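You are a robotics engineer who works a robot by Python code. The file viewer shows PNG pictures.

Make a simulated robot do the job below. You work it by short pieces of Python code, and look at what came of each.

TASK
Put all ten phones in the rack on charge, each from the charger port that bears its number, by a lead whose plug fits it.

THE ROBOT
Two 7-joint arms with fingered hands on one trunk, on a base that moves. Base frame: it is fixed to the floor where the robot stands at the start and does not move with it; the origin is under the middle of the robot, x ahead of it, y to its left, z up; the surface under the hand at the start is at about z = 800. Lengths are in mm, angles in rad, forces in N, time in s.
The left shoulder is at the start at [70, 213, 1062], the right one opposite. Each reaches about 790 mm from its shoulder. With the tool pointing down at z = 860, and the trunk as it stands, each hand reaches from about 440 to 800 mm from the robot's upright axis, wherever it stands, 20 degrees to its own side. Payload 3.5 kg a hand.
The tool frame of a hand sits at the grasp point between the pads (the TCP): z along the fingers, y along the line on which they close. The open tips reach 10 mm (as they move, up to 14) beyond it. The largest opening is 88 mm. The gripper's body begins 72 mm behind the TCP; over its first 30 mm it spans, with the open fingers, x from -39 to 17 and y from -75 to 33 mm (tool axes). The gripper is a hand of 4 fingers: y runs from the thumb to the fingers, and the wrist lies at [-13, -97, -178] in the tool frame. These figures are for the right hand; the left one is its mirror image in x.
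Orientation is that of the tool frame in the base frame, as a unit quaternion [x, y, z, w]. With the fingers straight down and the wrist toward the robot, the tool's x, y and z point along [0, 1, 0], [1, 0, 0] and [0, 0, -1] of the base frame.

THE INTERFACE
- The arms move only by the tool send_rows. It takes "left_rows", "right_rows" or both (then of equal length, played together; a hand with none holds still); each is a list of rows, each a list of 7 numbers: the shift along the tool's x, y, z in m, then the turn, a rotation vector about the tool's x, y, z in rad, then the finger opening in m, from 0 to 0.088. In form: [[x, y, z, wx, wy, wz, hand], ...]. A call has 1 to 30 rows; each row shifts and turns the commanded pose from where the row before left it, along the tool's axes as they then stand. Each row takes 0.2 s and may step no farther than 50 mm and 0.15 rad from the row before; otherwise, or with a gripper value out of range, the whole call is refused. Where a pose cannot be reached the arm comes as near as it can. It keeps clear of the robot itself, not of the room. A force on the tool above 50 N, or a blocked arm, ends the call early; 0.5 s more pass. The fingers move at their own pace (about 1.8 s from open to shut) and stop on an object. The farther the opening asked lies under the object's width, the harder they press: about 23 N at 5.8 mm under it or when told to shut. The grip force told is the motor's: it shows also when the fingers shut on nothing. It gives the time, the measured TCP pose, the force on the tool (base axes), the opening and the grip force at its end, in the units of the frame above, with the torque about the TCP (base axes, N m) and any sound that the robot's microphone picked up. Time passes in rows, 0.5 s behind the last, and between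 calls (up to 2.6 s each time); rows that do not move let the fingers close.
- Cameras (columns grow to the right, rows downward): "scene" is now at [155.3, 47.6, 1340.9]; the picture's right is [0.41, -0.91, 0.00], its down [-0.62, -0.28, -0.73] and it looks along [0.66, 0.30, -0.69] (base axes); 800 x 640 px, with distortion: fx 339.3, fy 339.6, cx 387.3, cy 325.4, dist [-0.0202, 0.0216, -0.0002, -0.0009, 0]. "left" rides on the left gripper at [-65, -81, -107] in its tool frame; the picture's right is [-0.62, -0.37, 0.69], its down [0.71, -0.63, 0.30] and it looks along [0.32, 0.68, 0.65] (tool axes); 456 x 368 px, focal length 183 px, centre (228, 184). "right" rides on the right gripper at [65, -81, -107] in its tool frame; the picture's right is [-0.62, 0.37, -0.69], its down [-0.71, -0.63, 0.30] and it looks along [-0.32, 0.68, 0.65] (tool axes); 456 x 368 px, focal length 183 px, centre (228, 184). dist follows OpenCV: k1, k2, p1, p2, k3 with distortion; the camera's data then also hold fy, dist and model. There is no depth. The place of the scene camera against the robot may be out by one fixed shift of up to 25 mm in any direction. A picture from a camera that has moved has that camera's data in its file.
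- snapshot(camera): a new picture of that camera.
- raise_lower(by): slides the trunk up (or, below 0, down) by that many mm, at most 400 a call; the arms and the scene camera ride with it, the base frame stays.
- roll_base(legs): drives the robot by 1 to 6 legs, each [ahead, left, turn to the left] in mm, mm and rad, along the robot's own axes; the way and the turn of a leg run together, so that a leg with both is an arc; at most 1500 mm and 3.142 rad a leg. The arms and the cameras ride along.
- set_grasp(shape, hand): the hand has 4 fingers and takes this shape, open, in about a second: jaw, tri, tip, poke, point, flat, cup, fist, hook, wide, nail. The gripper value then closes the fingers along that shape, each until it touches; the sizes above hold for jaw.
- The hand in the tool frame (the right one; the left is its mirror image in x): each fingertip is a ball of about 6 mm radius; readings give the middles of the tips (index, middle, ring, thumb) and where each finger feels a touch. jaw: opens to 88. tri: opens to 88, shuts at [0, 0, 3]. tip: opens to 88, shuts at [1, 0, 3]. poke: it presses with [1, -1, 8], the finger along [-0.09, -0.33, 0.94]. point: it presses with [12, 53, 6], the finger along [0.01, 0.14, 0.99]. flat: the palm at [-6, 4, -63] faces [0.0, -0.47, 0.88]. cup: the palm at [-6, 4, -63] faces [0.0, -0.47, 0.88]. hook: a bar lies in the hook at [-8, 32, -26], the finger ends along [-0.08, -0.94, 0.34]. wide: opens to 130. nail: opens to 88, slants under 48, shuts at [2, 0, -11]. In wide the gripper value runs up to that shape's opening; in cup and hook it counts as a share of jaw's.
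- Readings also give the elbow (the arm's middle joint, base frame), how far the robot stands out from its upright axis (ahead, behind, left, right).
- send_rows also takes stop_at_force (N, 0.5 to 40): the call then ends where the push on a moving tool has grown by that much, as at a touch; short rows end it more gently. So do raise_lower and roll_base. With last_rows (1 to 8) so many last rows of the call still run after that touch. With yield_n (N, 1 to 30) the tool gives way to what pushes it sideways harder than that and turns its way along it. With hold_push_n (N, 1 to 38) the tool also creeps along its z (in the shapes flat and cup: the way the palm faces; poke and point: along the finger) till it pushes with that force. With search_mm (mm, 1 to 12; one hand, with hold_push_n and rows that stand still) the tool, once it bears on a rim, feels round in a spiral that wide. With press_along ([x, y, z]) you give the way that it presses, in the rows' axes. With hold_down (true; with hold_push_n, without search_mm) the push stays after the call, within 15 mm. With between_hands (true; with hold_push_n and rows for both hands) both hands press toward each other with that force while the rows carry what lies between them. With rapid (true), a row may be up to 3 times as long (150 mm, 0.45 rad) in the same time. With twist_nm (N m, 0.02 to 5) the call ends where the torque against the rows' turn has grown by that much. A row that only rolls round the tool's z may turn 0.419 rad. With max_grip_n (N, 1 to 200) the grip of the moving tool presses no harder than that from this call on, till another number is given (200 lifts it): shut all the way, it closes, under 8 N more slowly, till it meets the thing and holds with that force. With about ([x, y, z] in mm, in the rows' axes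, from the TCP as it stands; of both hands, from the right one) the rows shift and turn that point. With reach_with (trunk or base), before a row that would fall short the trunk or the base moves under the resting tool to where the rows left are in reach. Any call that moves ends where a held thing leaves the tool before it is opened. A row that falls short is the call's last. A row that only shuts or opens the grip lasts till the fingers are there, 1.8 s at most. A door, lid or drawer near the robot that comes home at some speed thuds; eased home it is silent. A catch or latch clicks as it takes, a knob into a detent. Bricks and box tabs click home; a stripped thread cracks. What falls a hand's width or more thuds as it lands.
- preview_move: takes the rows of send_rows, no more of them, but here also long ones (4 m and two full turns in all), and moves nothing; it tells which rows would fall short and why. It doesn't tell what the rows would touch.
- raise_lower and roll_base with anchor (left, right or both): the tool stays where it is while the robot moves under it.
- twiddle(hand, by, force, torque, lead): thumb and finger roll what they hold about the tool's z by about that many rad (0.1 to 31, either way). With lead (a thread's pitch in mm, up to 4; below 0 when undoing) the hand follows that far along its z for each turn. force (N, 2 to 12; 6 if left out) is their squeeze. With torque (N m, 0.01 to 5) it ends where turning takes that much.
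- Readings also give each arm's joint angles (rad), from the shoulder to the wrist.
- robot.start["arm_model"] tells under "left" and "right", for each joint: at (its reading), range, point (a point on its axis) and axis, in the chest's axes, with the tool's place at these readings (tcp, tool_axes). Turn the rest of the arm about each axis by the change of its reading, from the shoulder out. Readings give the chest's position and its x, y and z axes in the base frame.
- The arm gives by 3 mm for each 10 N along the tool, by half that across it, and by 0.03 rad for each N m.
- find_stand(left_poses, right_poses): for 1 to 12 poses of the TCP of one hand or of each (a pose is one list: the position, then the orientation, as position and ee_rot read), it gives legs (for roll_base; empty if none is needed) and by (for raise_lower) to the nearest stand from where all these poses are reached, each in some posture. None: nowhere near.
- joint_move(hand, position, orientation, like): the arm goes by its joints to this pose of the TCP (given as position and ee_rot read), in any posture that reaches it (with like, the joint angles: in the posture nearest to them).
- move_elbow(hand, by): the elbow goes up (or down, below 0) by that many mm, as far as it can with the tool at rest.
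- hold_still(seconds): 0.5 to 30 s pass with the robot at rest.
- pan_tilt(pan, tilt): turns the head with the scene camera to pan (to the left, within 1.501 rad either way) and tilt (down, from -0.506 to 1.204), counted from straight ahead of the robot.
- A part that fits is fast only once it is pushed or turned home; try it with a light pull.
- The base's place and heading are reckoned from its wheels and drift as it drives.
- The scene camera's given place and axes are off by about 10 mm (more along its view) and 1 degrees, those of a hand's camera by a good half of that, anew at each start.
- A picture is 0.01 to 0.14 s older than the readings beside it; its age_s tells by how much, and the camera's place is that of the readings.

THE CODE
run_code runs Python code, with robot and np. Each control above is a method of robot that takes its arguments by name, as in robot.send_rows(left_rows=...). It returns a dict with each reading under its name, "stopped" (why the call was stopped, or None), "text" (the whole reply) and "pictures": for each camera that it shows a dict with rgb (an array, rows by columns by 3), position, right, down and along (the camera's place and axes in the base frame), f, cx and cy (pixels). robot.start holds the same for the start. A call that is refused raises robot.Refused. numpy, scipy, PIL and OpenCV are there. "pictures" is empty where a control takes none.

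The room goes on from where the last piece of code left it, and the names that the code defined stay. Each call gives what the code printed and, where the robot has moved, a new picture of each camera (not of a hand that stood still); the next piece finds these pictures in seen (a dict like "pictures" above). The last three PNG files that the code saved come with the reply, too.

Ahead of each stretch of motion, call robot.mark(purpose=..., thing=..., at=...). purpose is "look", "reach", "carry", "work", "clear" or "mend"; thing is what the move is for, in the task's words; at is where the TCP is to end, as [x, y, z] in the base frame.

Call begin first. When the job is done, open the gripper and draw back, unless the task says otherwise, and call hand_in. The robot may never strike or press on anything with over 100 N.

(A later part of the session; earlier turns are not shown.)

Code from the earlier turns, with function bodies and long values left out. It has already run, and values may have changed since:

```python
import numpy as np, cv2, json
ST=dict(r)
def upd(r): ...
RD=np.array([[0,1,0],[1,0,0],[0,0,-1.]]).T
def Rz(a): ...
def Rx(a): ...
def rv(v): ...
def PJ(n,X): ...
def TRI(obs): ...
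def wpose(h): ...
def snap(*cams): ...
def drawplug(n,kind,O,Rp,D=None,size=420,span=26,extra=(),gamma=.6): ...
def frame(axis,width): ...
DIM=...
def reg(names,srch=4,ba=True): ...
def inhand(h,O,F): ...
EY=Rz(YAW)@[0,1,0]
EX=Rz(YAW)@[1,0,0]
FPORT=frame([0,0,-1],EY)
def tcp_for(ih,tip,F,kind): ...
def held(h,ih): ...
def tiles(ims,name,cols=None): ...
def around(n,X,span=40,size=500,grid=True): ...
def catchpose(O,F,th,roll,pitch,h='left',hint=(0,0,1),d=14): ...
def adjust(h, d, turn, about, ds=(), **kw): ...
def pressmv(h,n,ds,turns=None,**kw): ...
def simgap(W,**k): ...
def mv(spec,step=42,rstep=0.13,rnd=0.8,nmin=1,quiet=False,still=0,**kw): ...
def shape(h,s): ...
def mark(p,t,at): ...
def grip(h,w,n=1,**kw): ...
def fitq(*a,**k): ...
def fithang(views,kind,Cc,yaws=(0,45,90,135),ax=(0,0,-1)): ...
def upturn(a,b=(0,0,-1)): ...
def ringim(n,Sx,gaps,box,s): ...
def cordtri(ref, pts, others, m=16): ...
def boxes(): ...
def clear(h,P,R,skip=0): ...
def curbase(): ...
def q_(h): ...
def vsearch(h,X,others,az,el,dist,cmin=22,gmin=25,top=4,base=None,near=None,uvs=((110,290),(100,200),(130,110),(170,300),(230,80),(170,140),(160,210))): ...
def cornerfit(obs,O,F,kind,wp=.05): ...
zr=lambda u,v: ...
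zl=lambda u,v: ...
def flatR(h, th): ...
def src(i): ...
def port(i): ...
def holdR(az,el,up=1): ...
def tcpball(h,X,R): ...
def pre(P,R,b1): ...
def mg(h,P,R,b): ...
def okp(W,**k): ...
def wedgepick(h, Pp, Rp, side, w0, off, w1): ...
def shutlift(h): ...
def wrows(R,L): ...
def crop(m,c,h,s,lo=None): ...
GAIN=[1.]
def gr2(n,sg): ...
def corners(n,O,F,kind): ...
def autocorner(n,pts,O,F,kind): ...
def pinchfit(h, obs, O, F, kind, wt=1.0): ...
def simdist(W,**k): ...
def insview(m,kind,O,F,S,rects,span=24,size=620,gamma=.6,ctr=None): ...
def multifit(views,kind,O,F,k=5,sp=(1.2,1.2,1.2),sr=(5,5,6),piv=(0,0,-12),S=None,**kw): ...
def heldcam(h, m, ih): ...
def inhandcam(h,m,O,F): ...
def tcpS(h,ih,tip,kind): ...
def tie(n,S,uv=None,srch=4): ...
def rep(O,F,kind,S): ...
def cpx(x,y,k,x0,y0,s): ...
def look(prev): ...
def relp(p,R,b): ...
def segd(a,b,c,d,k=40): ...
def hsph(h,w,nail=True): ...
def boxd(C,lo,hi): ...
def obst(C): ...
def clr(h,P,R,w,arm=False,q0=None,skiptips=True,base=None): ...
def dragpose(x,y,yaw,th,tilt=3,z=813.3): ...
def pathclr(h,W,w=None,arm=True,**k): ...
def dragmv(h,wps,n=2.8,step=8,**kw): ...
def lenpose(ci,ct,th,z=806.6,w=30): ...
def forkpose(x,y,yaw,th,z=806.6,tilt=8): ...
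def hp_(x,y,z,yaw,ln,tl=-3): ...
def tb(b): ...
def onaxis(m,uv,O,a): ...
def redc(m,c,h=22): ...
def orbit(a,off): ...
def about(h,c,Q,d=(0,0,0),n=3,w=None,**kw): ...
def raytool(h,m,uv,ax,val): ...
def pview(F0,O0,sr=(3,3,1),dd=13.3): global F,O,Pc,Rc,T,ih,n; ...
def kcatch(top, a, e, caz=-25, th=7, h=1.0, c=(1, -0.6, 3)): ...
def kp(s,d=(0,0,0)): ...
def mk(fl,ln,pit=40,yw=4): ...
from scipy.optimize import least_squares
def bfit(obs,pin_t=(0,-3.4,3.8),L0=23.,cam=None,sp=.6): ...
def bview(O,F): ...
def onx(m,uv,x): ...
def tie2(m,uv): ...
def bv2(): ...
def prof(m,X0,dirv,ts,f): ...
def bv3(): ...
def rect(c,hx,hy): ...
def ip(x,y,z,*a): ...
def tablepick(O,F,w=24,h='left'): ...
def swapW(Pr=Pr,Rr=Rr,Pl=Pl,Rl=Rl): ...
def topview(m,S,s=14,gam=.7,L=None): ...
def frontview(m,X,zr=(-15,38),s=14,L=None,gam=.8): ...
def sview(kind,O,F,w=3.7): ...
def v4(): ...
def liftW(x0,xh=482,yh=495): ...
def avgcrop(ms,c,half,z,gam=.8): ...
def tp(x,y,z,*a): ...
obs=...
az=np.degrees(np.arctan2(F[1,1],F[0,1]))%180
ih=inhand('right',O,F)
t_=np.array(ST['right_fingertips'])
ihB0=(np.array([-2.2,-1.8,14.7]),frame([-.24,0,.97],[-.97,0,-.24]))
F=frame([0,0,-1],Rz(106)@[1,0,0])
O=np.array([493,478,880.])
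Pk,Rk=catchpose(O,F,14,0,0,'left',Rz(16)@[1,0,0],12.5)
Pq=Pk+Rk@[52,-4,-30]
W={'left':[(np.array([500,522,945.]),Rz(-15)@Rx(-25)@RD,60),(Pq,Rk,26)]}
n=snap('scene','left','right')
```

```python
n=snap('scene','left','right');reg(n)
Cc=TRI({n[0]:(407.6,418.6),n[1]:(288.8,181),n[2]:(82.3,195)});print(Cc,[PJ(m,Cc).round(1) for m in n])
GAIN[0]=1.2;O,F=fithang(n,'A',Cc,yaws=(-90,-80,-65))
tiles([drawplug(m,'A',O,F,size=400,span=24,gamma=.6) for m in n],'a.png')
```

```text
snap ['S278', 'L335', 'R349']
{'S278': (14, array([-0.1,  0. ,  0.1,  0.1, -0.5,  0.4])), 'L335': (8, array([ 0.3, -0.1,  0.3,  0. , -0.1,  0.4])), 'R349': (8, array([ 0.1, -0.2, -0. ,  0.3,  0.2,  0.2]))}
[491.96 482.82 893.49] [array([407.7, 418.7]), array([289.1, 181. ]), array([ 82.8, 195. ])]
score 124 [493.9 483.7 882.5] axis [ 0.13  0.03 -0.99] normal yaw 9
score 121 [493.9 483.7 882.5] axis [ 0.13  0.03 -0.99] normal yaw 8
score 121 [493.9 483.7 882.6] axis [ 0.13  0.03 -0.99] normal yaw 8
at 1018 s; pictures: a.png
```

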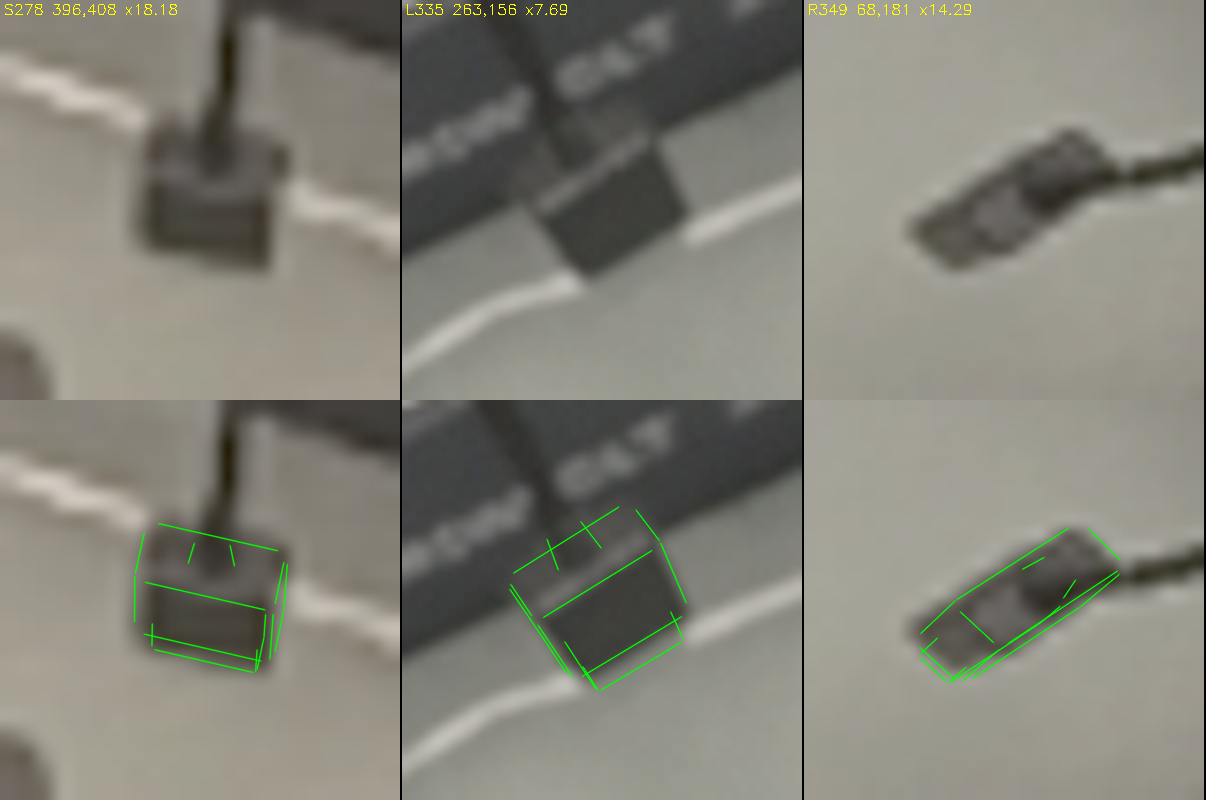

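```python
F0=frame([0,0,-1],Rz(99)@[1,0,0]);O0=Cc-[0,0,10]
obs=autocorner(n[1],[((280.9,183.7),1),((295.9,174.2),1),((276.8,178.8),1),((292.6,169),1),((286.8,192.4),0),((300.5,184),0)],O0,F0,'A')+autocorner(n[0],[((404.4,414.9),1),((412,416.1),1),((403.6,421.6),0),((411,423),0)],O0,F0,'A')+autocorner(n[2],[((87,190),1),((89.8,192.5),1),((75.3,197.2),0),((78.6,200),0)],O0,F0,'A')
O,F=cornerfit(obs,O0,F0,'A',wp=.1);az=np.degrees(np.arctan2(F[1,1],F[0,1]));print(O,F.T,'normal yaw',az)
tiles([drawplug(m,'A',O,F,size=400,span=24,gamma=.6) for m in n],'a.png')
```

```text
[(1, -1, 1), (-1, -1, 1), (1, 1, 1), (-1, 1, 1), (1, -1, 0), (-1, -1, 0)]
[(1, 1, 1), (-1, 1, 1), (1, -1, 0), (-1, -1, 0)]
[(1, -1, 1), (1, 1, 1), (-1, -1, 0), (-1, 1, 0)]
rms 0.35
[492.93 483.25 882.72] [[-0.18  0.98  0.01]
 [ 0.98  0.18  0.08]
 [ 0.08  0.03 -1.  ]] normal yaw 10.34020890102778
at 1018 s; pictures: a.png
```

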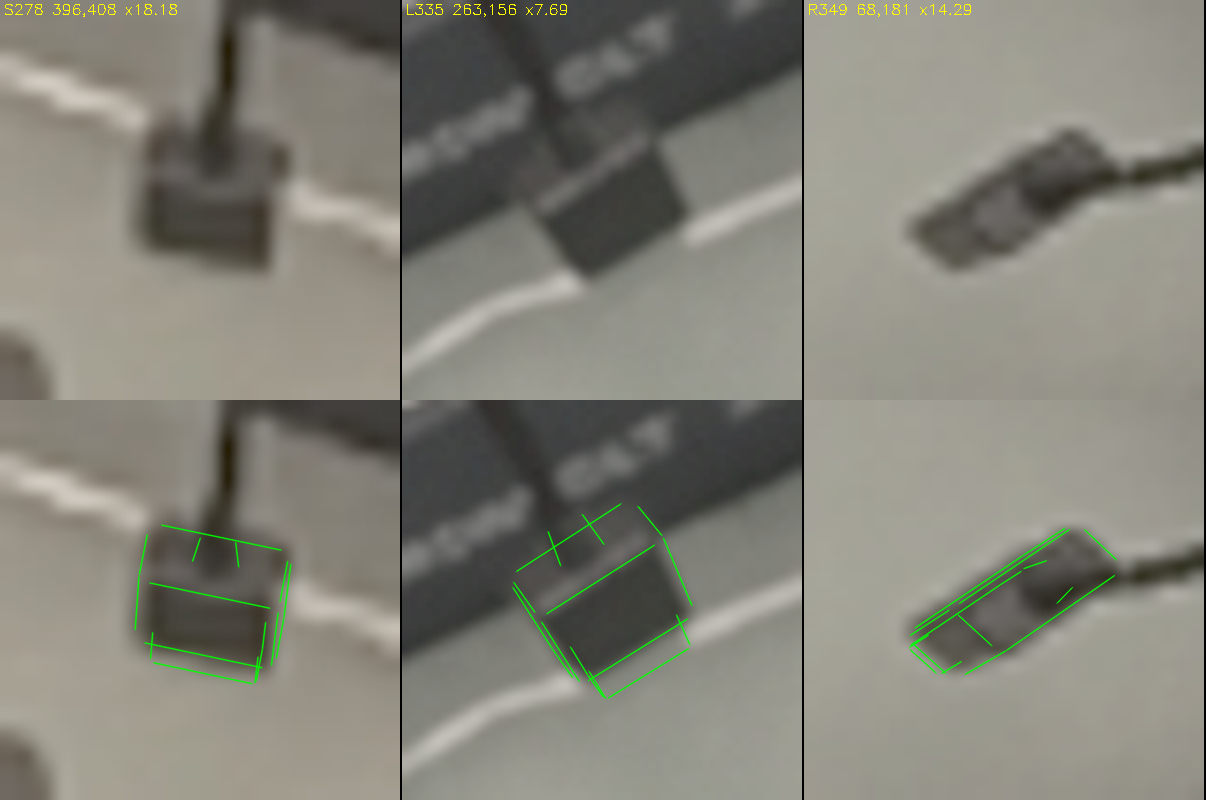

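```python
c_=O-12.5*F[:,2];F=frame([.05,.03,-1],F[:,0]);O=c_+12.5*F[:,2]
Pk,Rk=catchpose(O,F,13,0,0,'left',Rz(10)@[1,0,0],12.5)
mv({'left':[(Pk+Rk@[18,0,-5],Rk,24),(Pk,Rk,21,8)]},step=14,still=2)
n=snap('scene','left','right');reg(n)
ih=inhand('left',O,F);print('pinch pt',ih[0]-12.5*ih[1][:,2],ST['left_fingertips'])
tiles([drawplug(m,'A',O,F,size=400,span=24,gamma=.6) for m in n],'a.png')
```

```text
left [492.3 483.6 897.7] F [0.7, 0.5, 0.4] w 22.9 g 0.1 t 1020.1  ['left_mean force: [-0.62, -0.16, 0.11]']
   err [ 2.  -0.2 -1. ] [ 0.3  0.2 -0.1] q [1.4, 0.4, 1.2, 2.0, 0.7, 1.0, -0.4]
snap ['S279', 'L336', 'R350']
{'S279': (12, array([-0.1,  0. ,  0.1,  0.1, -0.6,  0.4])), 'L336': (7, array([ 0.2, -0.4,  0. ,  0.4,  0.2, -0.2])), 'R350': (8, array([ 0. , -0.1, -0.1,  0. ,  0. ,  0.1]))}
in hand left [ 2.51 -0.37 14.82] axis [0.22 0.   0.98] width [ 0.98 -0.   -0.22]
pinch pt [-0.24 -0.38  2.63] [[-0.7, 16.0, 3.1], [7.8, -2.8, -39.7], [20.5, -5.6, -45.6], [0.1, -17.2, 2.2]]
at 1020 s; pictures: scene, left, a.png
```

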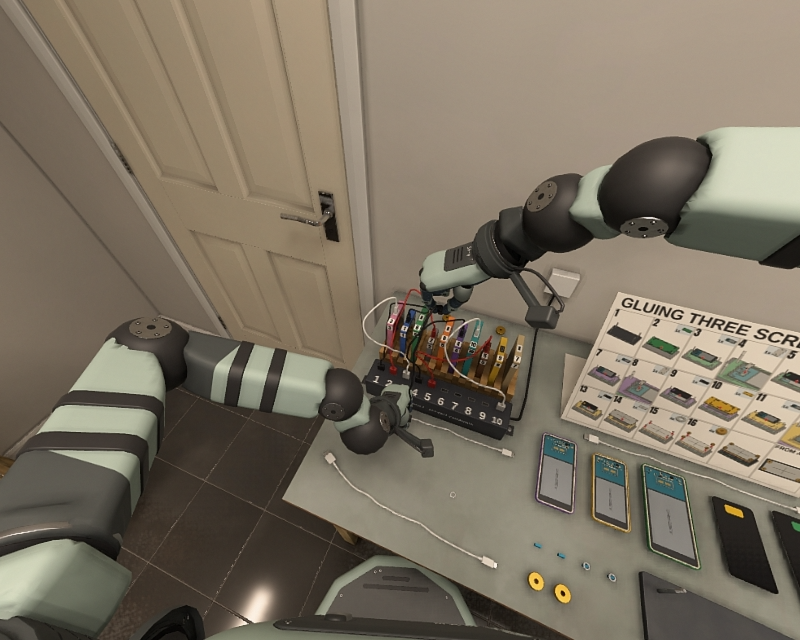

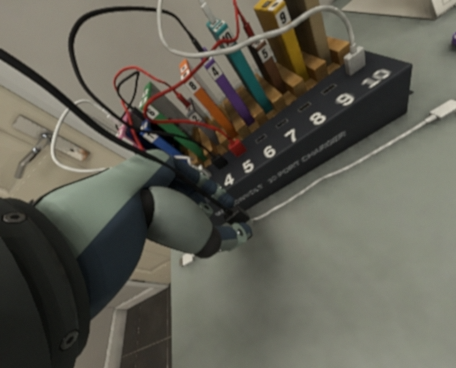

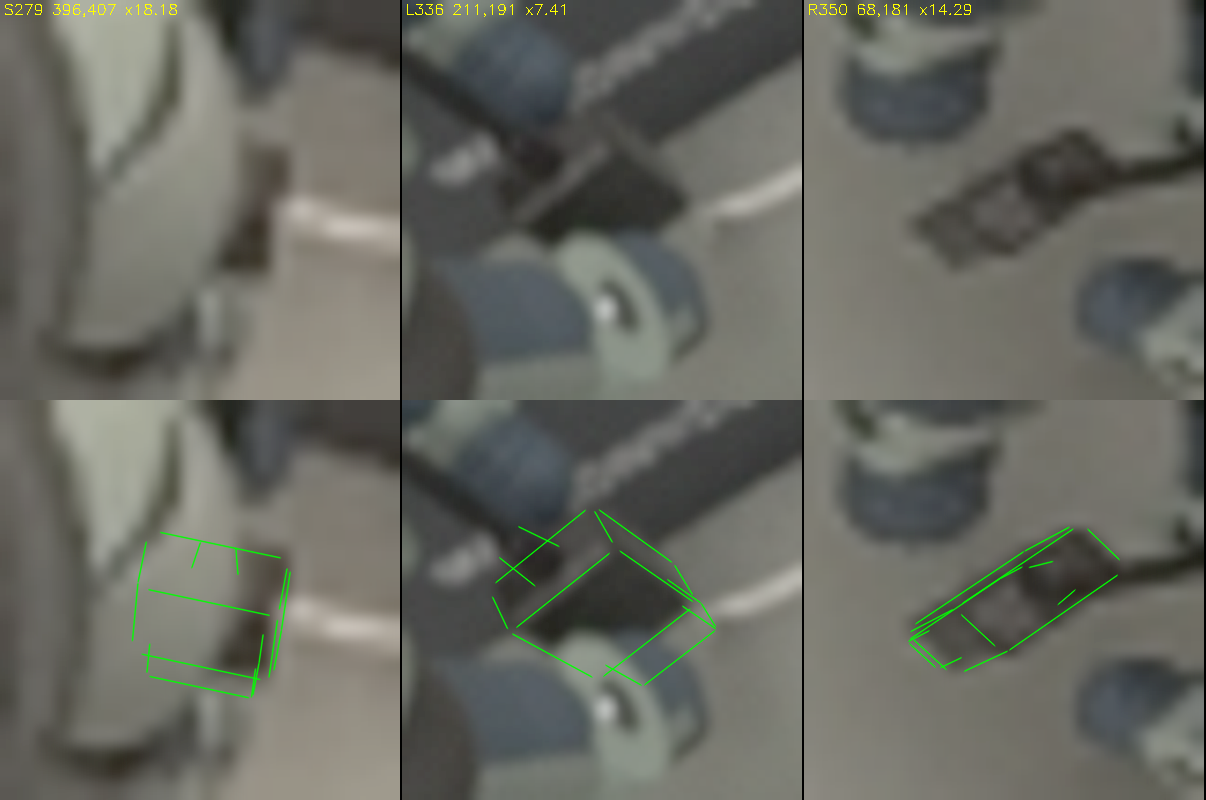

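```python
grip('left',0,1,max_grip_n=9);t_=np.array(ST['left_fingertips']);b=curbase()
ihA_t=(np.array([2.4,t_[[0,3],1].mean()+.5,15.2]),frame([.22,0,.975],[-.975,0,.22]));S=port(9)
Pt,Rt=tcp_for(ihA_t,S+[0,0,6],FPORT,'A')
P,R=wpose('left');Pv=np.array([622,280,1060.]);Rv=Rz(66)@Rx(3)@RD
W={'left':[(P+[8,-62,10],R,0),(Pt+[-75,14,10],Rt,0),(Pt+[-8,1,5],Rt,0,16),(Pt,Rt,0,8)],'right':[(np.array([555,385,1150.]),Rz(88)@Rx(-6)@RD,0),(np.array([590,300,1085.]),Rz(72)@RD,0),(Pv,Rv,0,14)]}
simgap(W,step=30);simdist(W,step=30);pathclr('left',W,step=30)
if 14<t_[0,1]-t_[3,1]<18 and okp(W,step=30):
    mark('carry','charger plug to port 9',Pt);r=mv(W,step=30,still=2)
    n=snap('scene','left','right');reg(n);print(ST['left_fingertips'],ST['right_fingertips'])
    O,F=held('left',ihA_t)
    O,F=multifit([n[1],n[2]],'A',O,F,k=5,S=S,sp=(1.2,1.2,1.),sr=(4,4,5))
    tiles([insview(m,'A',O,F,S,[(S,2.9,6.7)],26,600,ctr=S+[0,0,14],gamma=.6) for m in n[1:]],'a.png')
```

```text
left [492.1 483.7 897.7] F [-0.1, 0.6, -0.1] w 5.5 g 9.0 t 1021.6  ['left_mean force: [-0.07, 0.07, -0.05]', 'left_touch: [[-1.0, 5.6, 3.6], -, -, [-0.7, -3.2, 2.2]]']
   tips [[-1.2, 7.1, 2.8], [6.8, -3.1, -41.4], [20.7, -5.9, -48.0], [0.0, -8.1, 2.2]]
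gaps [134, 130, 121, 108, 95, 87, 82, 78, 75, 75, 76]
dist [274, 262, 251, 239, 225, 210, 198, 190, 185, 182, 181]
['58', '59', '58', '52', '47', '42', '40', '38', '23', '13pho', '9pho']
left [599.5 346.1 892. ] F [-0.1, -0.3, -0.7] w 6.3 g 9.1 t 1025.2  ['left_mean force: [0.04, 0.0, 0.09]', 'left_touch: [[-2.2, 4.0, 2.3], -, -, [-0.3, -3.2, 2.3]]']
   err [ 1.1  0.1 -1.1] [ 0.2 -0.1  0.1] q [1.3, -0.1, 1.3, 1.3, 0.7, 0.6, -0.6]
right [ 621.9  278.9 1061.3] F [-0.5, 0.3, 0.5] w 3.0 g 6.9 t 1025.2  ['right_mean force: [0.08, -0.18, 0.0]', 'right_touch: [[2.4, 3.8, 2.6], -, -, [1.7, -4.0, 3.5]]']
   err [-0.1 -1.6  1.9] [ 0.  -0.2 -0.1] q [2.2, 1.1, 0.8, 2.0, 0.7, -0.2, -1.5]
snap ['S280', 'L337', 'R351']
{'S280': (9, array([-0.1, -0. ,  0.1,  0.1, -0.5,  0.5])), 'L337': (8, array([0.1, 0. , 0.5, 0.3, 0. , 0.4])), 'R351': (3, array([-0.1, -0.4, -0. ,  0.5, -0.1,  0.3]))}
[[-2.1, 8.0, 3.1], [6.6, -2.0, -49.5], [20.7, -4.1, -55.1], [0.0, -8.1, 2.2]] [[2.0, 7.7, 3.9], [-7.1, -1.2, -48.9], [-20.7, -3.9, -55.4], [1.8, -8.1, 1.4]]
37.7 tip [-2.3 -1.4  4.3] tilt [ 1.1 -3.1] yaw -6.8
35.5 tip [-0.7 -1.7  5.2] tilt [-1.5  2.4] yaw -1.0
33.4 tip [-1.5 -1.5  6.7] tilt [-3.6  2.4] yaw -1.4
33.1 tip [-0.9 -1.2  5.5] tilt [-3.8  2.2] yaw -0.7
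at 1025 s; pictures: scene, right, left, a.png
```

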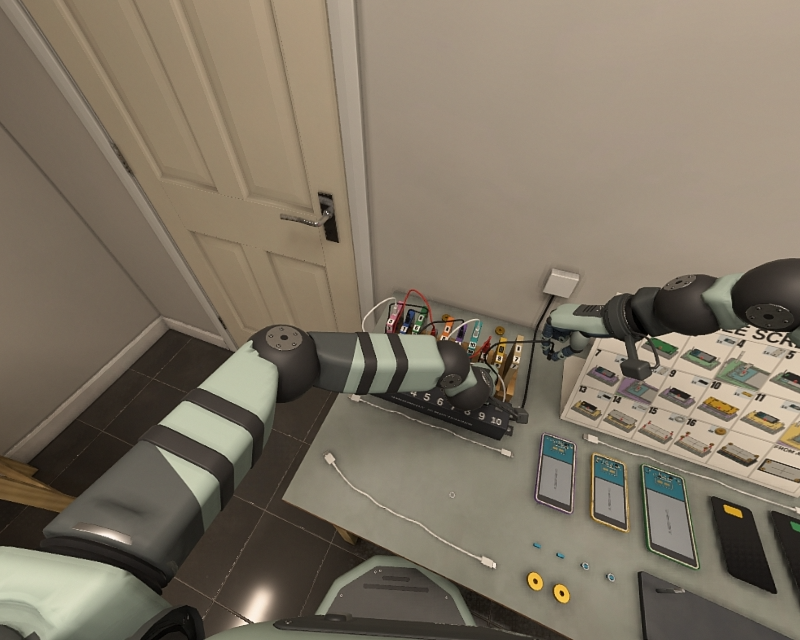

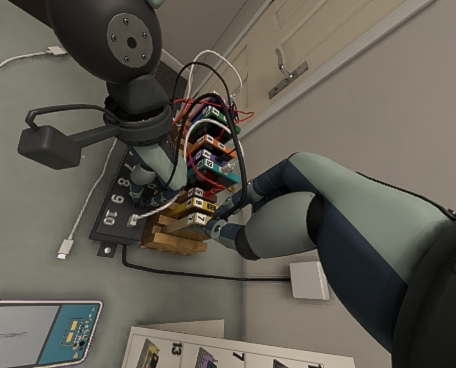

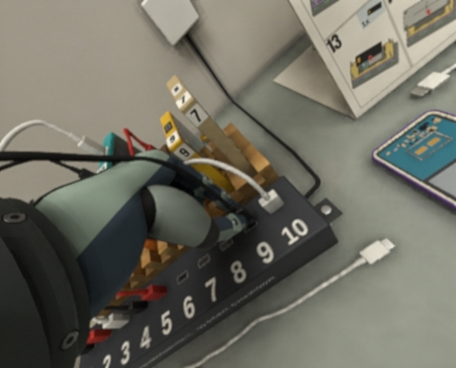

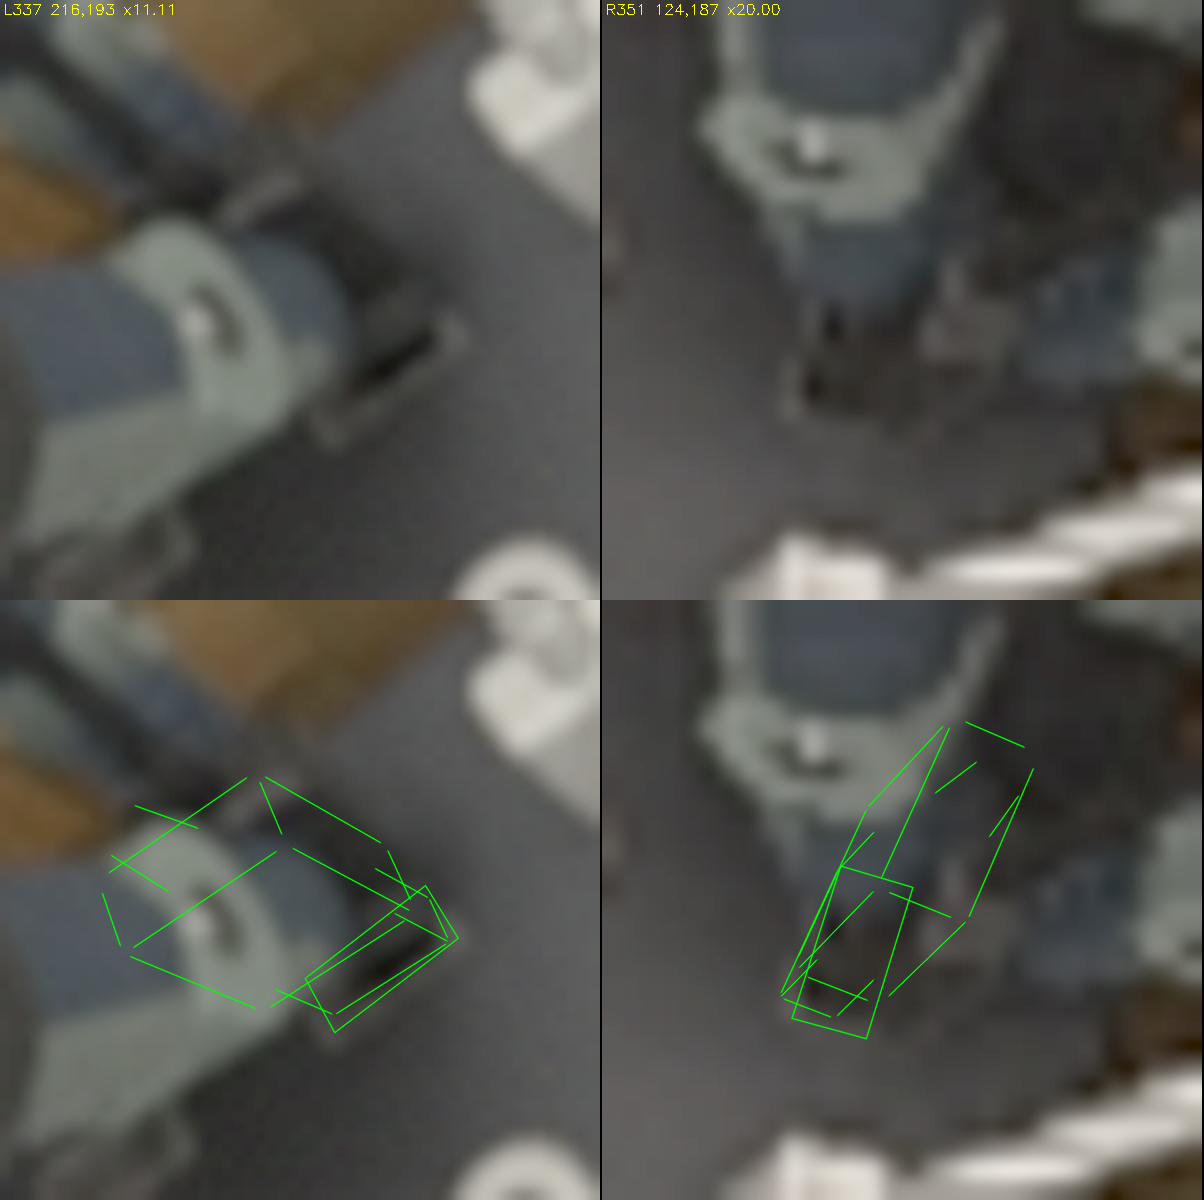

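```python
import io,contextlib
def burst(cams,k=6):
    out={c:[] for c in cams}
    for i in range(k):
        for c in cams: out[c].append(robot.snapshot(camera=c)['pictures'][c]['rgb'].astype(float))
    return {c:np.mean(v,0) for c,v in out.items()}
def zoomim(im,c,half,z,lo=None,hi=None,g=.8,tick=5):
    x0,y0=int(c[0]-half),int(c[1]-half);sub=im[y0:y0+2*half,x0:x0+2*half]
    lo=np.percentile(sub,.5) if lo is None else lo;hi=np.percentile(sub,92) if hi is None else hi
    o=cv2.resize(np.clip((sub-lo)/(hi-lo),0,1).astype(np.float32),None,fx=z,fy=z,interpolation=cv2.INTER_CUBIC);o=(255*np.clip(o,0,1)**g).astype(np.uint8).copy()
    for v in range((x0//tick+1)*tick,x0+2*half,tick): cv2.line(o,((v-x0)*z,0),((v-x0)*z,8),(255,255,0),1);cv2.putText(o,str(v),((v-x0)*z+2,20),0,.4,(255,255,0),1)
    for v in range((y0//tick+1)*tick,y0+2*half,tick): cv2.line(o,(0,(v-y0)*z),(8,(v-y0)*z),(255,255,0),1);cv2.putText(o,str(v),(10,(v-y0)*z+4),0,.4,(255,255,0),1)
    return o
B_=burst(['left','right'],8)
O,F=held('left',ihA_t);print(corners(n[1],O,F,'A'));print(corners(n[2],O,F,'A'))
tiles([zoomim(B_['left'],(242,218),20,22,hi=75),zoomim(B_['right'],(139,202),12,36,hi=70)],'a.png')
```

```text
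{(1, 1, 1): [240.6, 210.0], (1, 1, 0): [251.8, 217.9], (1, -1, 1): [236.9, 203.6], (1, -1, 0): [248.1, 211.8], (-1, 1, 1): [225.6, 222.0], (-1, 1, 0): [237.9, 228.7], (-1, -1, 1): [222.4, 215.3], (-1, -1, 0): [234.6, 222.4]}
{(1, 1, 1): [140.1, 202.8], (1, 1, 0): [135.7, 206.3], (1, -1, 1): [145.0, 204.2], (1, -1, 0): [140.5, 207.6], (-1, 1, 1): [143.0, 193.2], (-1, 1, 0): [138.6, 197.1], (-1, -1, 1): [147.7, 194.7], (-1, -1, 0): [143.2, 198.5]}
at 1025 s; pictures: a.png
```

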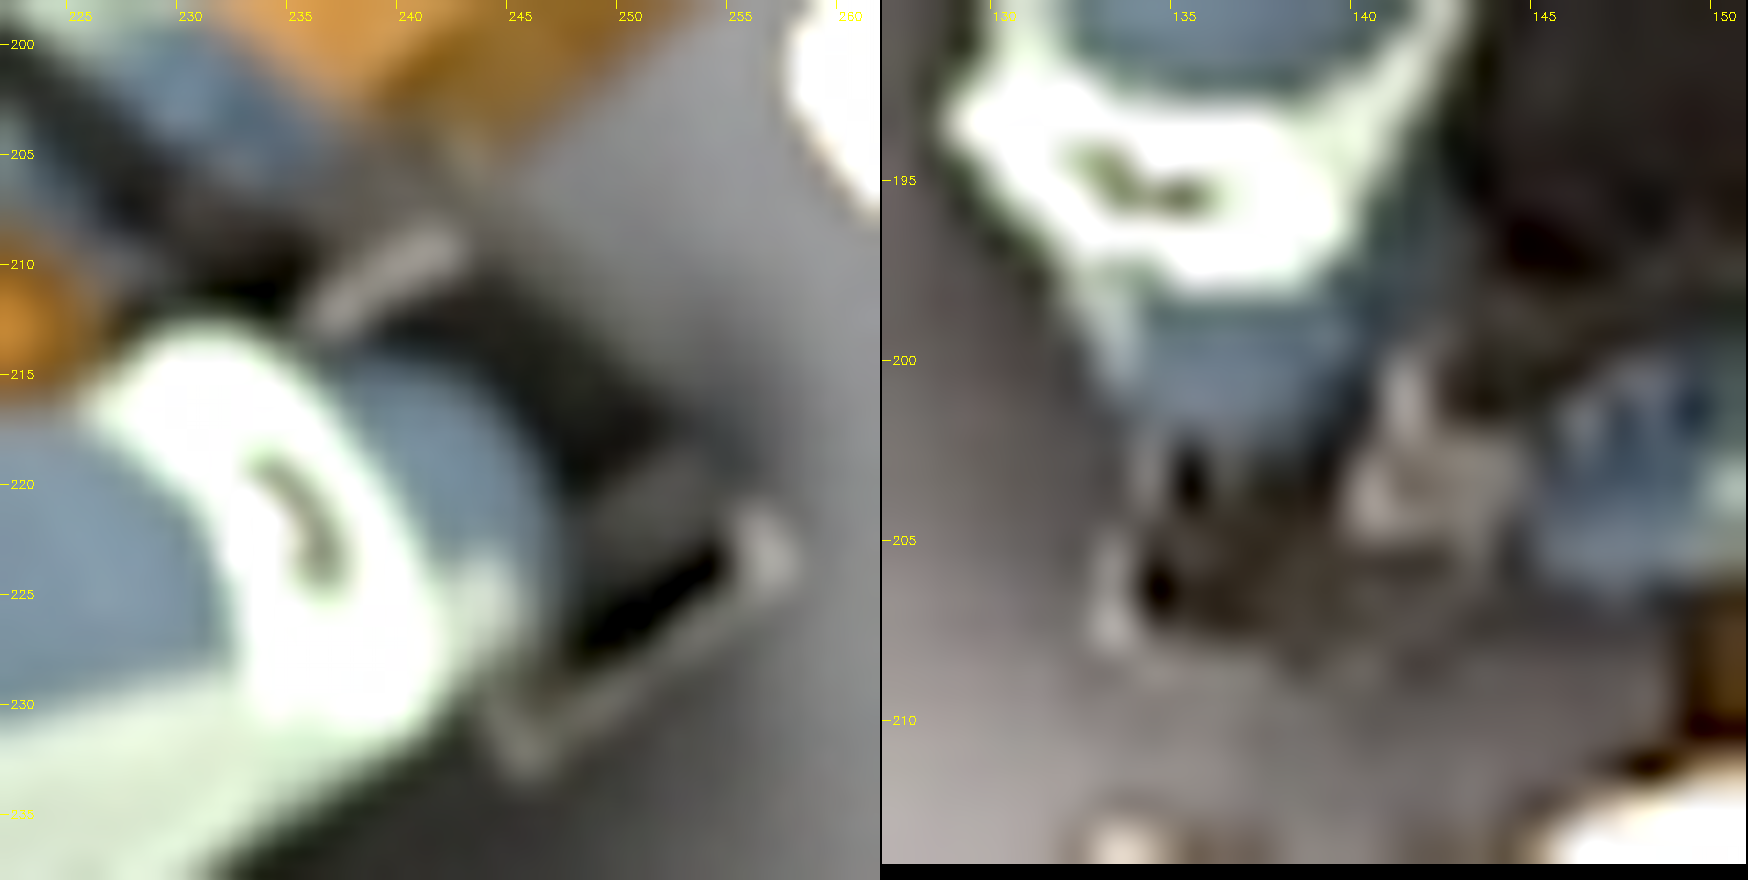

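```python
def linefit(pts,lines,O,F,kind,wp=.08,wr=2.):
    D=DIM[kind];cs=lambda c:np.array([c[0]*(D['W']/2-.35),c[1]*(D['T']/2-.35),-D['L']*c[2]]) if len(c)==3 else np.array(c[1:],float)
    def f(x):
        R=rv(x[3:])@F;o=O+x[:3];e=[]
        for m,c,uv in pts: e+=list(PJ(m,o+R@cs(c))-np.array(uv))
        for m,c1,c2,uv in lines:
            a,b_=PJ(m,o+R@cs(c1)),PJ(m,o+R@cs(c2));d=(b_-a)/np.linalg.norm(b_-a);q=np.array(uv)-a;e.append(d[0]*q[1]-d[1]*q[0])
        return np.r_[e,x[:3]*wp,x[3:]*wr]
    s=least_squares(f,np.zeros(6));print('res',s.fun[:-6].round(1));return O+s.x[:3],rv(s.x[3:])@F
T1,T2=('p',6,2.25,9.2),('p',-6,2.25,9.2)
pts=[(n[1],(1,1,1),(243.2,208.5)),(n[1],(1,1,0),(253.3,216.8)),(n[2],(1,1,1),(139.9,204.7)),(n[2],(1,-1,1),(144.1,205.8))]
lines=[(n[1],(1,1,1),(-1,1,1),(236,213.2)),(n[1],(1,1,0),(-1,1,0),(248.5,220.6)),(n[1],T1,T2,(248.2,226)),(n[1],T1,T2,(254.6,221.6)),(n[2],(1,1,1),(-1,1,1),(141.3,200.3))]
O2,F2=linefit(pts,lines,O,F,'A');rep(O2,F2,'A',S);inhand('left',O2,F2)
for m in n[1:]: print([PJ(m,S+a*EX+b_*EY).round(1) for a,b_ in((-3.1,-7),(3.1,-7),(-3.1,7))])
tiles([insview(m,'A',O2,F2,S,[(S,2.9,6.7)],22,500,ctr=S+[0,0,14],gamma=.5) for m in n[1:]],'a.png')
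```

```text
res [-0.1 -0.2  0.1  0.2 -0.1 -0.2  0.1  0.1  0.2 -0.1 -0.  -0.1  0. ]
tip [ 0.24 -1.88  4.59] tilt [-0.8  2.5] yaw -1.4
in hand left [ 0.86  0.29 16.57] axis [ 0.26 -0.01  0.97] width [-0.97 -0.03  0.26]
[array([257.6, 223.4]), array([254.4, 218.3]), array([245.9, 232.3])]
[array([133.3, 208. ]), array([137.3, 209.1]), array([135.8, 200.1])]
at 1025 s; pictures: a.png
```

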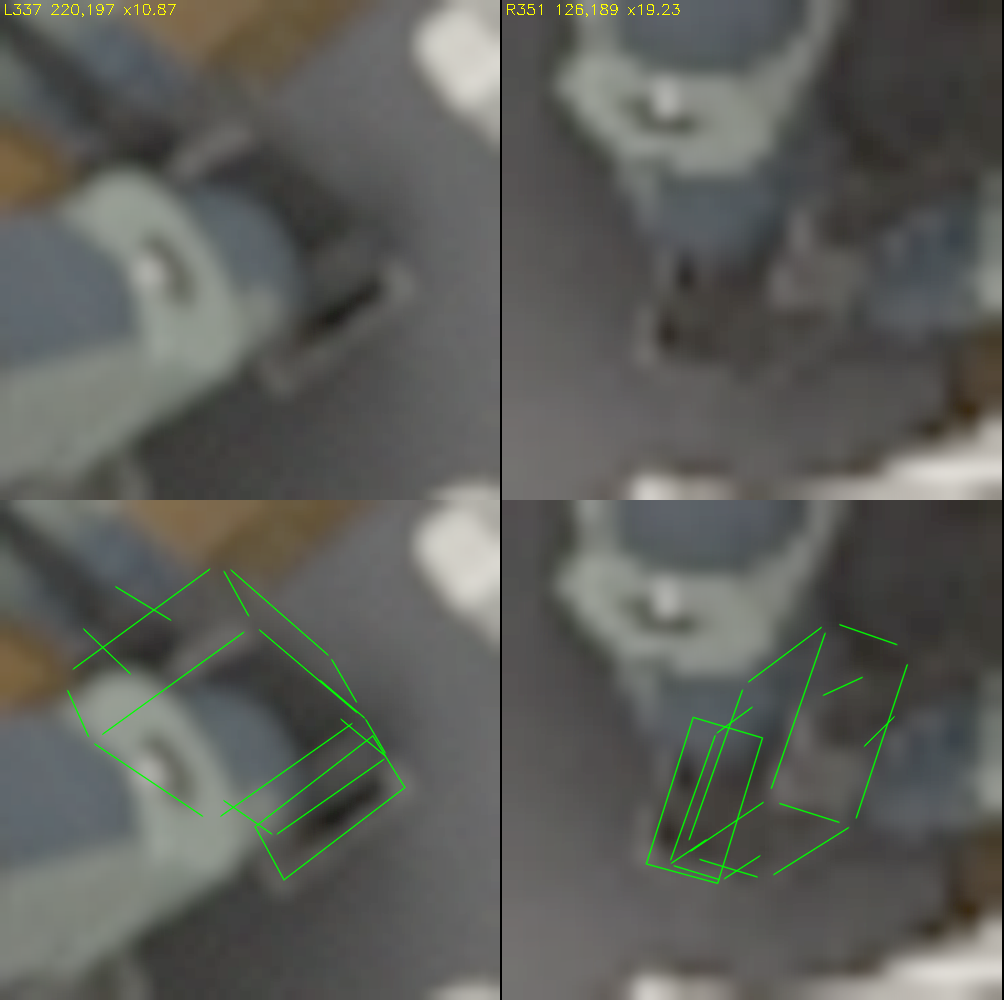

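```python
tip=O2+9.2*F2[:,2];ihc=inhandcam('left',n[1],O2,F2)
mark('work','charger plug into port 9',wpose('left')[0]+[0,2,-14])
r=adjust('left',np.array([-.5,1.7,-1.5]),upturn(F2[:,2])*.8+[0,0,1.2],tip,[[0,0,-1.4]]*7,stop_at_force=3)
n=snap('scene','left','right');reg(n);O,F=heldcam('left',n[1],ihc);rep(O,F,'A',S);print(ST['left_fingertips'])
B_=burst(['left','right'],6);print(corners(n[1],O,F,'A'));print(corners(n[2],O,F,'A'))
for m in n[1:]: print([PJ(m,S+a*EX+b_*EY).round(1) for a,b_ in((-3.1,-7),(3.1,-7),(-3.1,7))])
tiles([zoomim(B_['left'],(242,218),20,22,hi=75),zoomim(B_['right'],(139,202),12,36,hi=70)],'a.png')
```

```text
left [598.4 348.6 886.4] F [0.3, 0.0, 0.1] w 6.3 g 8.5 t 1026.8 stopped in row 6 (left hand): the force on the tool changed by as much ['left_touch: [[-2.1, 4.3, 2.9], -, -, [-0.4, -4.0, 2.3]]']
   moved [-0.53  3.13 -5.83]
snap ['S281', 'L338', 'R352']
{'S281': (8, array([-0.1, -0. ,  0. ,  0.2, -0.6,  0.5])), 'L338': (8, array([ 0.2, -0.4,  0.6,  0.4, -0.1, -0.2])), 'R352': (3, array([ 0.1, -0.2,  0. ,  0.3,  0.2,  0.2]))}
tip [ 0.03 -0.06 -0.34] tilt [0.  0.6] yaw -0.5
[[-2.1, 8.0, 3.1], [6.6, -2.0, -49.5], [20.7, -4.1, -55.1], [0.0, -8.1, 2.2]]
{(1, 1, 1): [243.7, 208.4], (1, 1, 0): [253.9, 217.1], (1, -1, 1): [240.1, 201.9], (1, -1, 0): [250.4, 211.0], (-1, 1, 1): [228.0, 219.6], (-1, 1, 0): [239.5, 227.3], (-1, -1, 1): [225.0, 212.9], (-1, -1, 0): [236.4, 220.9]}
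{(1, 1, 1): [138.4, 203.7], (1, 1, 0): [134.2, 207.0], (1, -1, 1): [143.3, 205.1], (1, -1, 0): [138.9, 208.3], (-1, 1, 1): [141.5, 194.2], (-1, 1, 0): [137.3, 197.9], (-1, -1, 1): [146.2, 195.7], (-1, -1, 0): [141.8, 199.3]}
[array([256.8, 220.6]), array([253.7, 215.5]), array([244.6, 229.4])]
[array([133. , 207.9]), array([137., 209.]), array([135.6, 200. ])]
at 1027 s; pictures: scene, left, a.png
```

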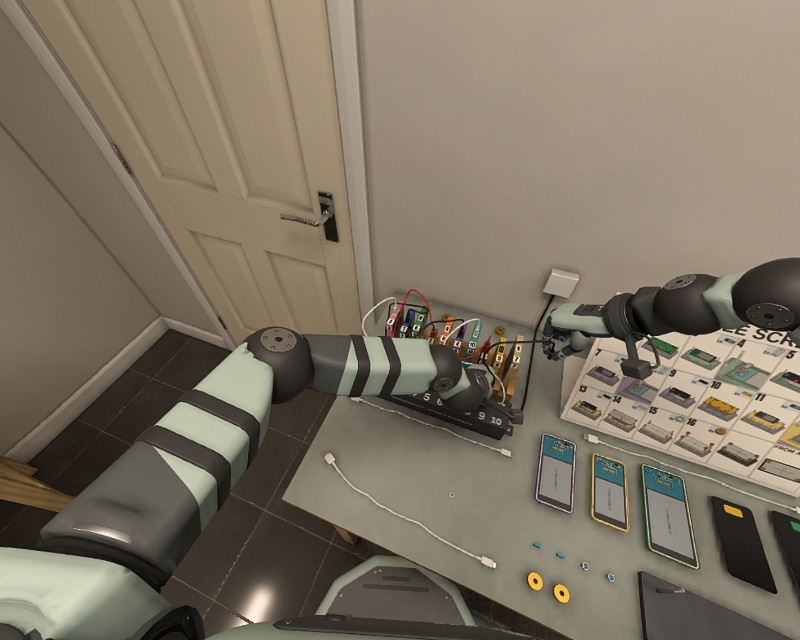

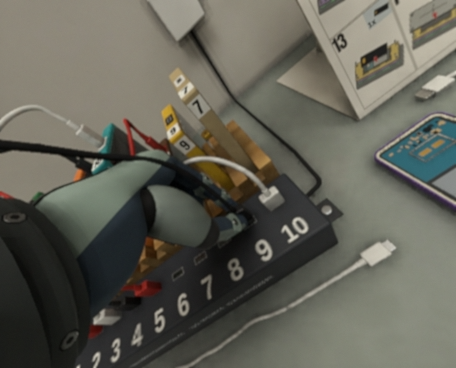

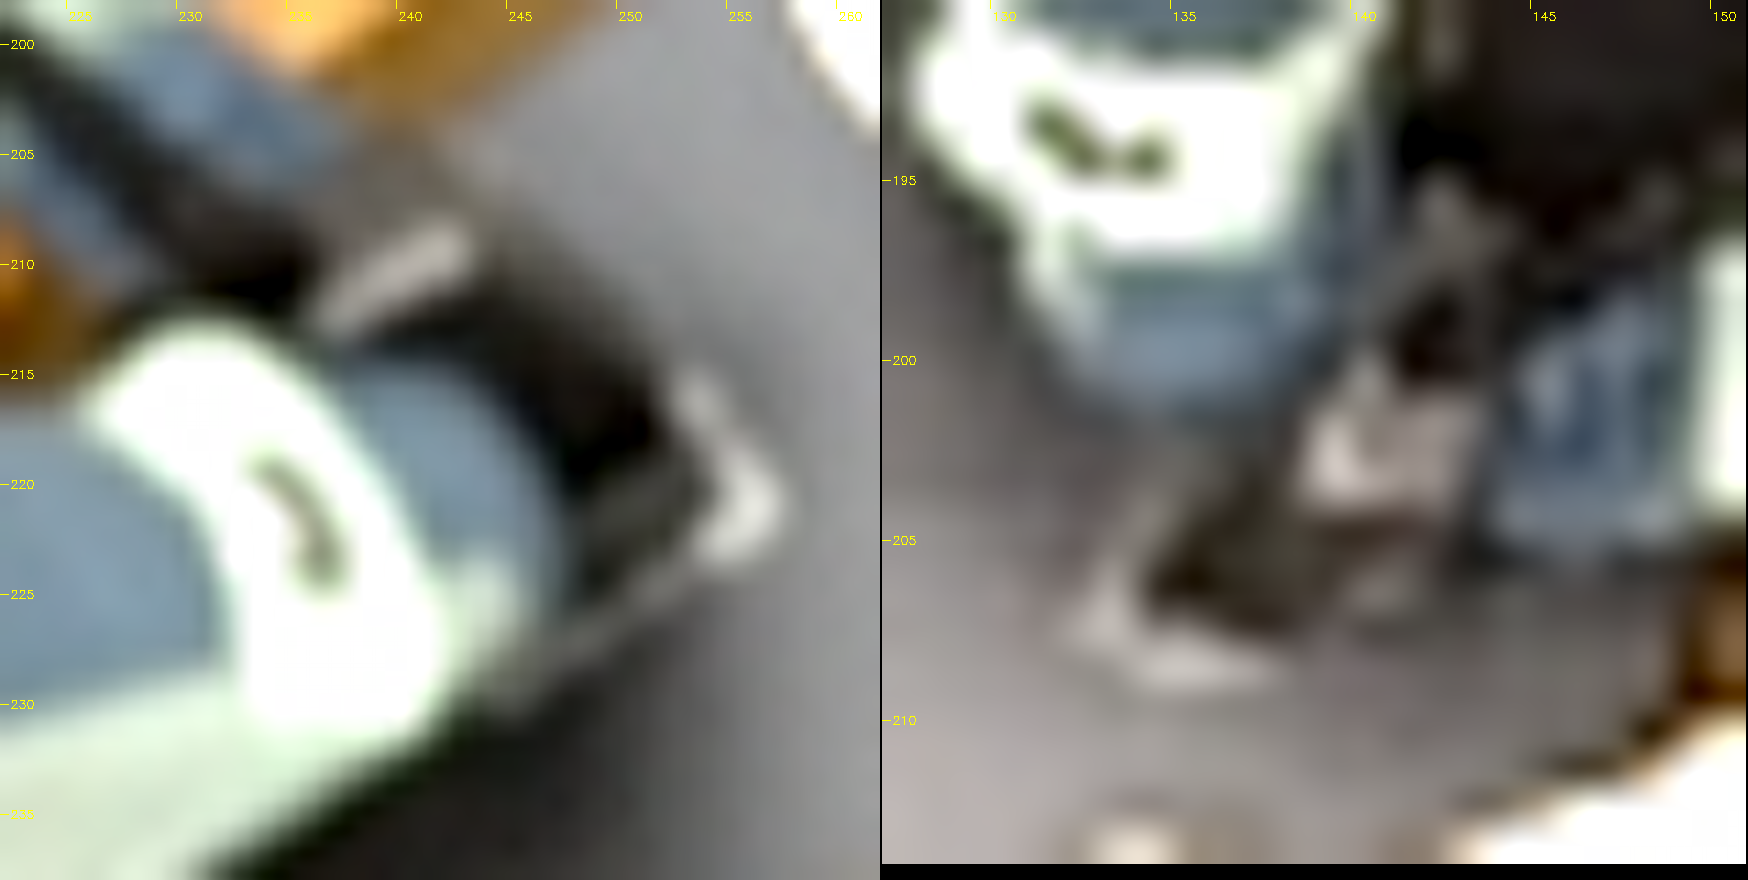

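```python
r=pressmv('left',8,[[-.4,0,0]]*3+[[0,0,0]]*3,max_grip_n=15);print(ST['left_fingertips'])
n=snap('scene','left','right');reg(n);O,F=heldcam('left',n[1],ihc);rep(O,F,'A',S)
B_=burst(['left','right'],5);print(corners(n[1],O,F,'A'))
tiles([zoomim(B_['left'],(242,218),20,16,hi=75),zoomim(B_['right'],(139,202),12,26,hi=70)],'a.png')
```

```text
left [597.8 348.8 883.9] F [0.2, 0.6, 6.7] w 5.5 g 15.5 t 1028.2  ['left_mean force: [0.14, 0.91, 6.27]', 'left_touch: [[-0.9, 5.2, 3.3], -, -, [-0.4, -2.7, 1.9]]']
   moved [-0.17  0.26 -3.21]
[[-1.3, 8.4, 2.9], [6.6, -2.0, -49.5], [20.7, -4.1, -55.1], [0.0, -7.1, 2.0]]
snap ['S282', 'L339', 'R353']
{'S282': (8, array([-0.1, -0. ,  0. ,  0.2, -0.5,  0.5])), 'L339': (8, array([ 0.1, -0.5,  0.4,  0. , -0.5, -0.6])), 'R353': (2, array([-0.1, -0.4, -0. ,  0.6, -0.2,  0.4]))}
tip [-0.66 -0.5  -3.03] tilt [0.3 0.5] yaw -0.4
{(1, 1, 1): [243.7, 208.4], (1, 1, 0): [253.9, 217.1], (1, -1, 1): [240.1, 201.9], (1, -1, 0): [250.4, 211.0], (-1, 1, 1): [228.0, 219.6], (-1, 1, 0): [239.5, 227.3], (-1, -1, 1): [225.0, 212.9], (-1, -1, 0): [236.4, 220.9]}
at 1028 s; pictures: scene, a.png
```

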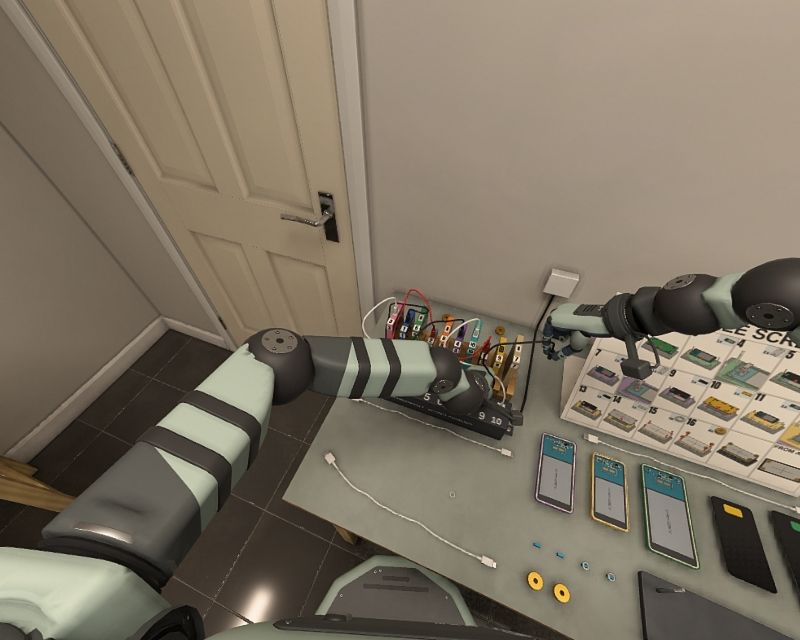

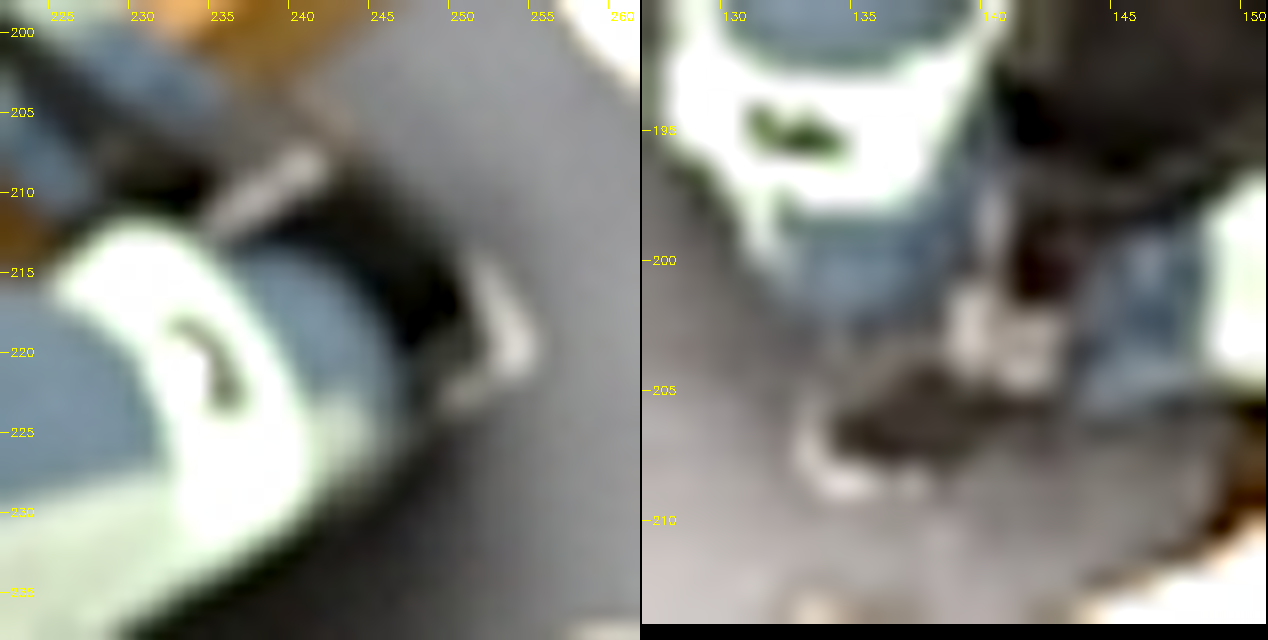

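```python
r=pressmv('left',19.5,[[-.25,0,0]]*4+[[0,0,0]]*6,max_grip_n=21);print(ST['left_fingertips'])
n=snap('scene','left','right');reg(n);O,F=heldcam('left',n[1],ihc);rep(O,F,'A',S)
tiles([insview(m,'A',S+[0,0,.3],FPORT,S,[],22,500,ctr=S+[0,0,10],gamma=.5) for m in n[1:]],'a.png')
```

```text
left [596.9 347.9 876. ] F [-2.5, 3.2, 18.7] w 4.7 g 20.7 t 1030.4  ['left_mean force: [-2.16, 2.13, 17.93]', 'left_touch: [[-1.2, 5.1, 3.4], -, -, [0.7, -2.3, 2.2]]', 'heard: snap']
   moved [-0.39 -0.19 -8.15]
[[-1.3, 8.4, 2.9], [6.6, -2.0, -49.5], [20.7, -4.1, -55.1], [-0.3, -6.0, 1.9]]
snap ['S283', 'L340', 'R354']
{'S283': (7, array([-0.1, -0. ,  0. ,  0.2, -0.5,  0.5])), 'L340': (8, array([-0.1, -0.4,  0.5,  0.4, -0.4,  0.6])), 'R354': (2, array([-0.2, -0.4, -0.1,  0.5, -0.3,  0.4]))}
tip [ -0.78  -0.66 -10.92] tilt [0.4 0. ] yaw -0.1
at 1030 s; pictures: scene, left, a.png
```

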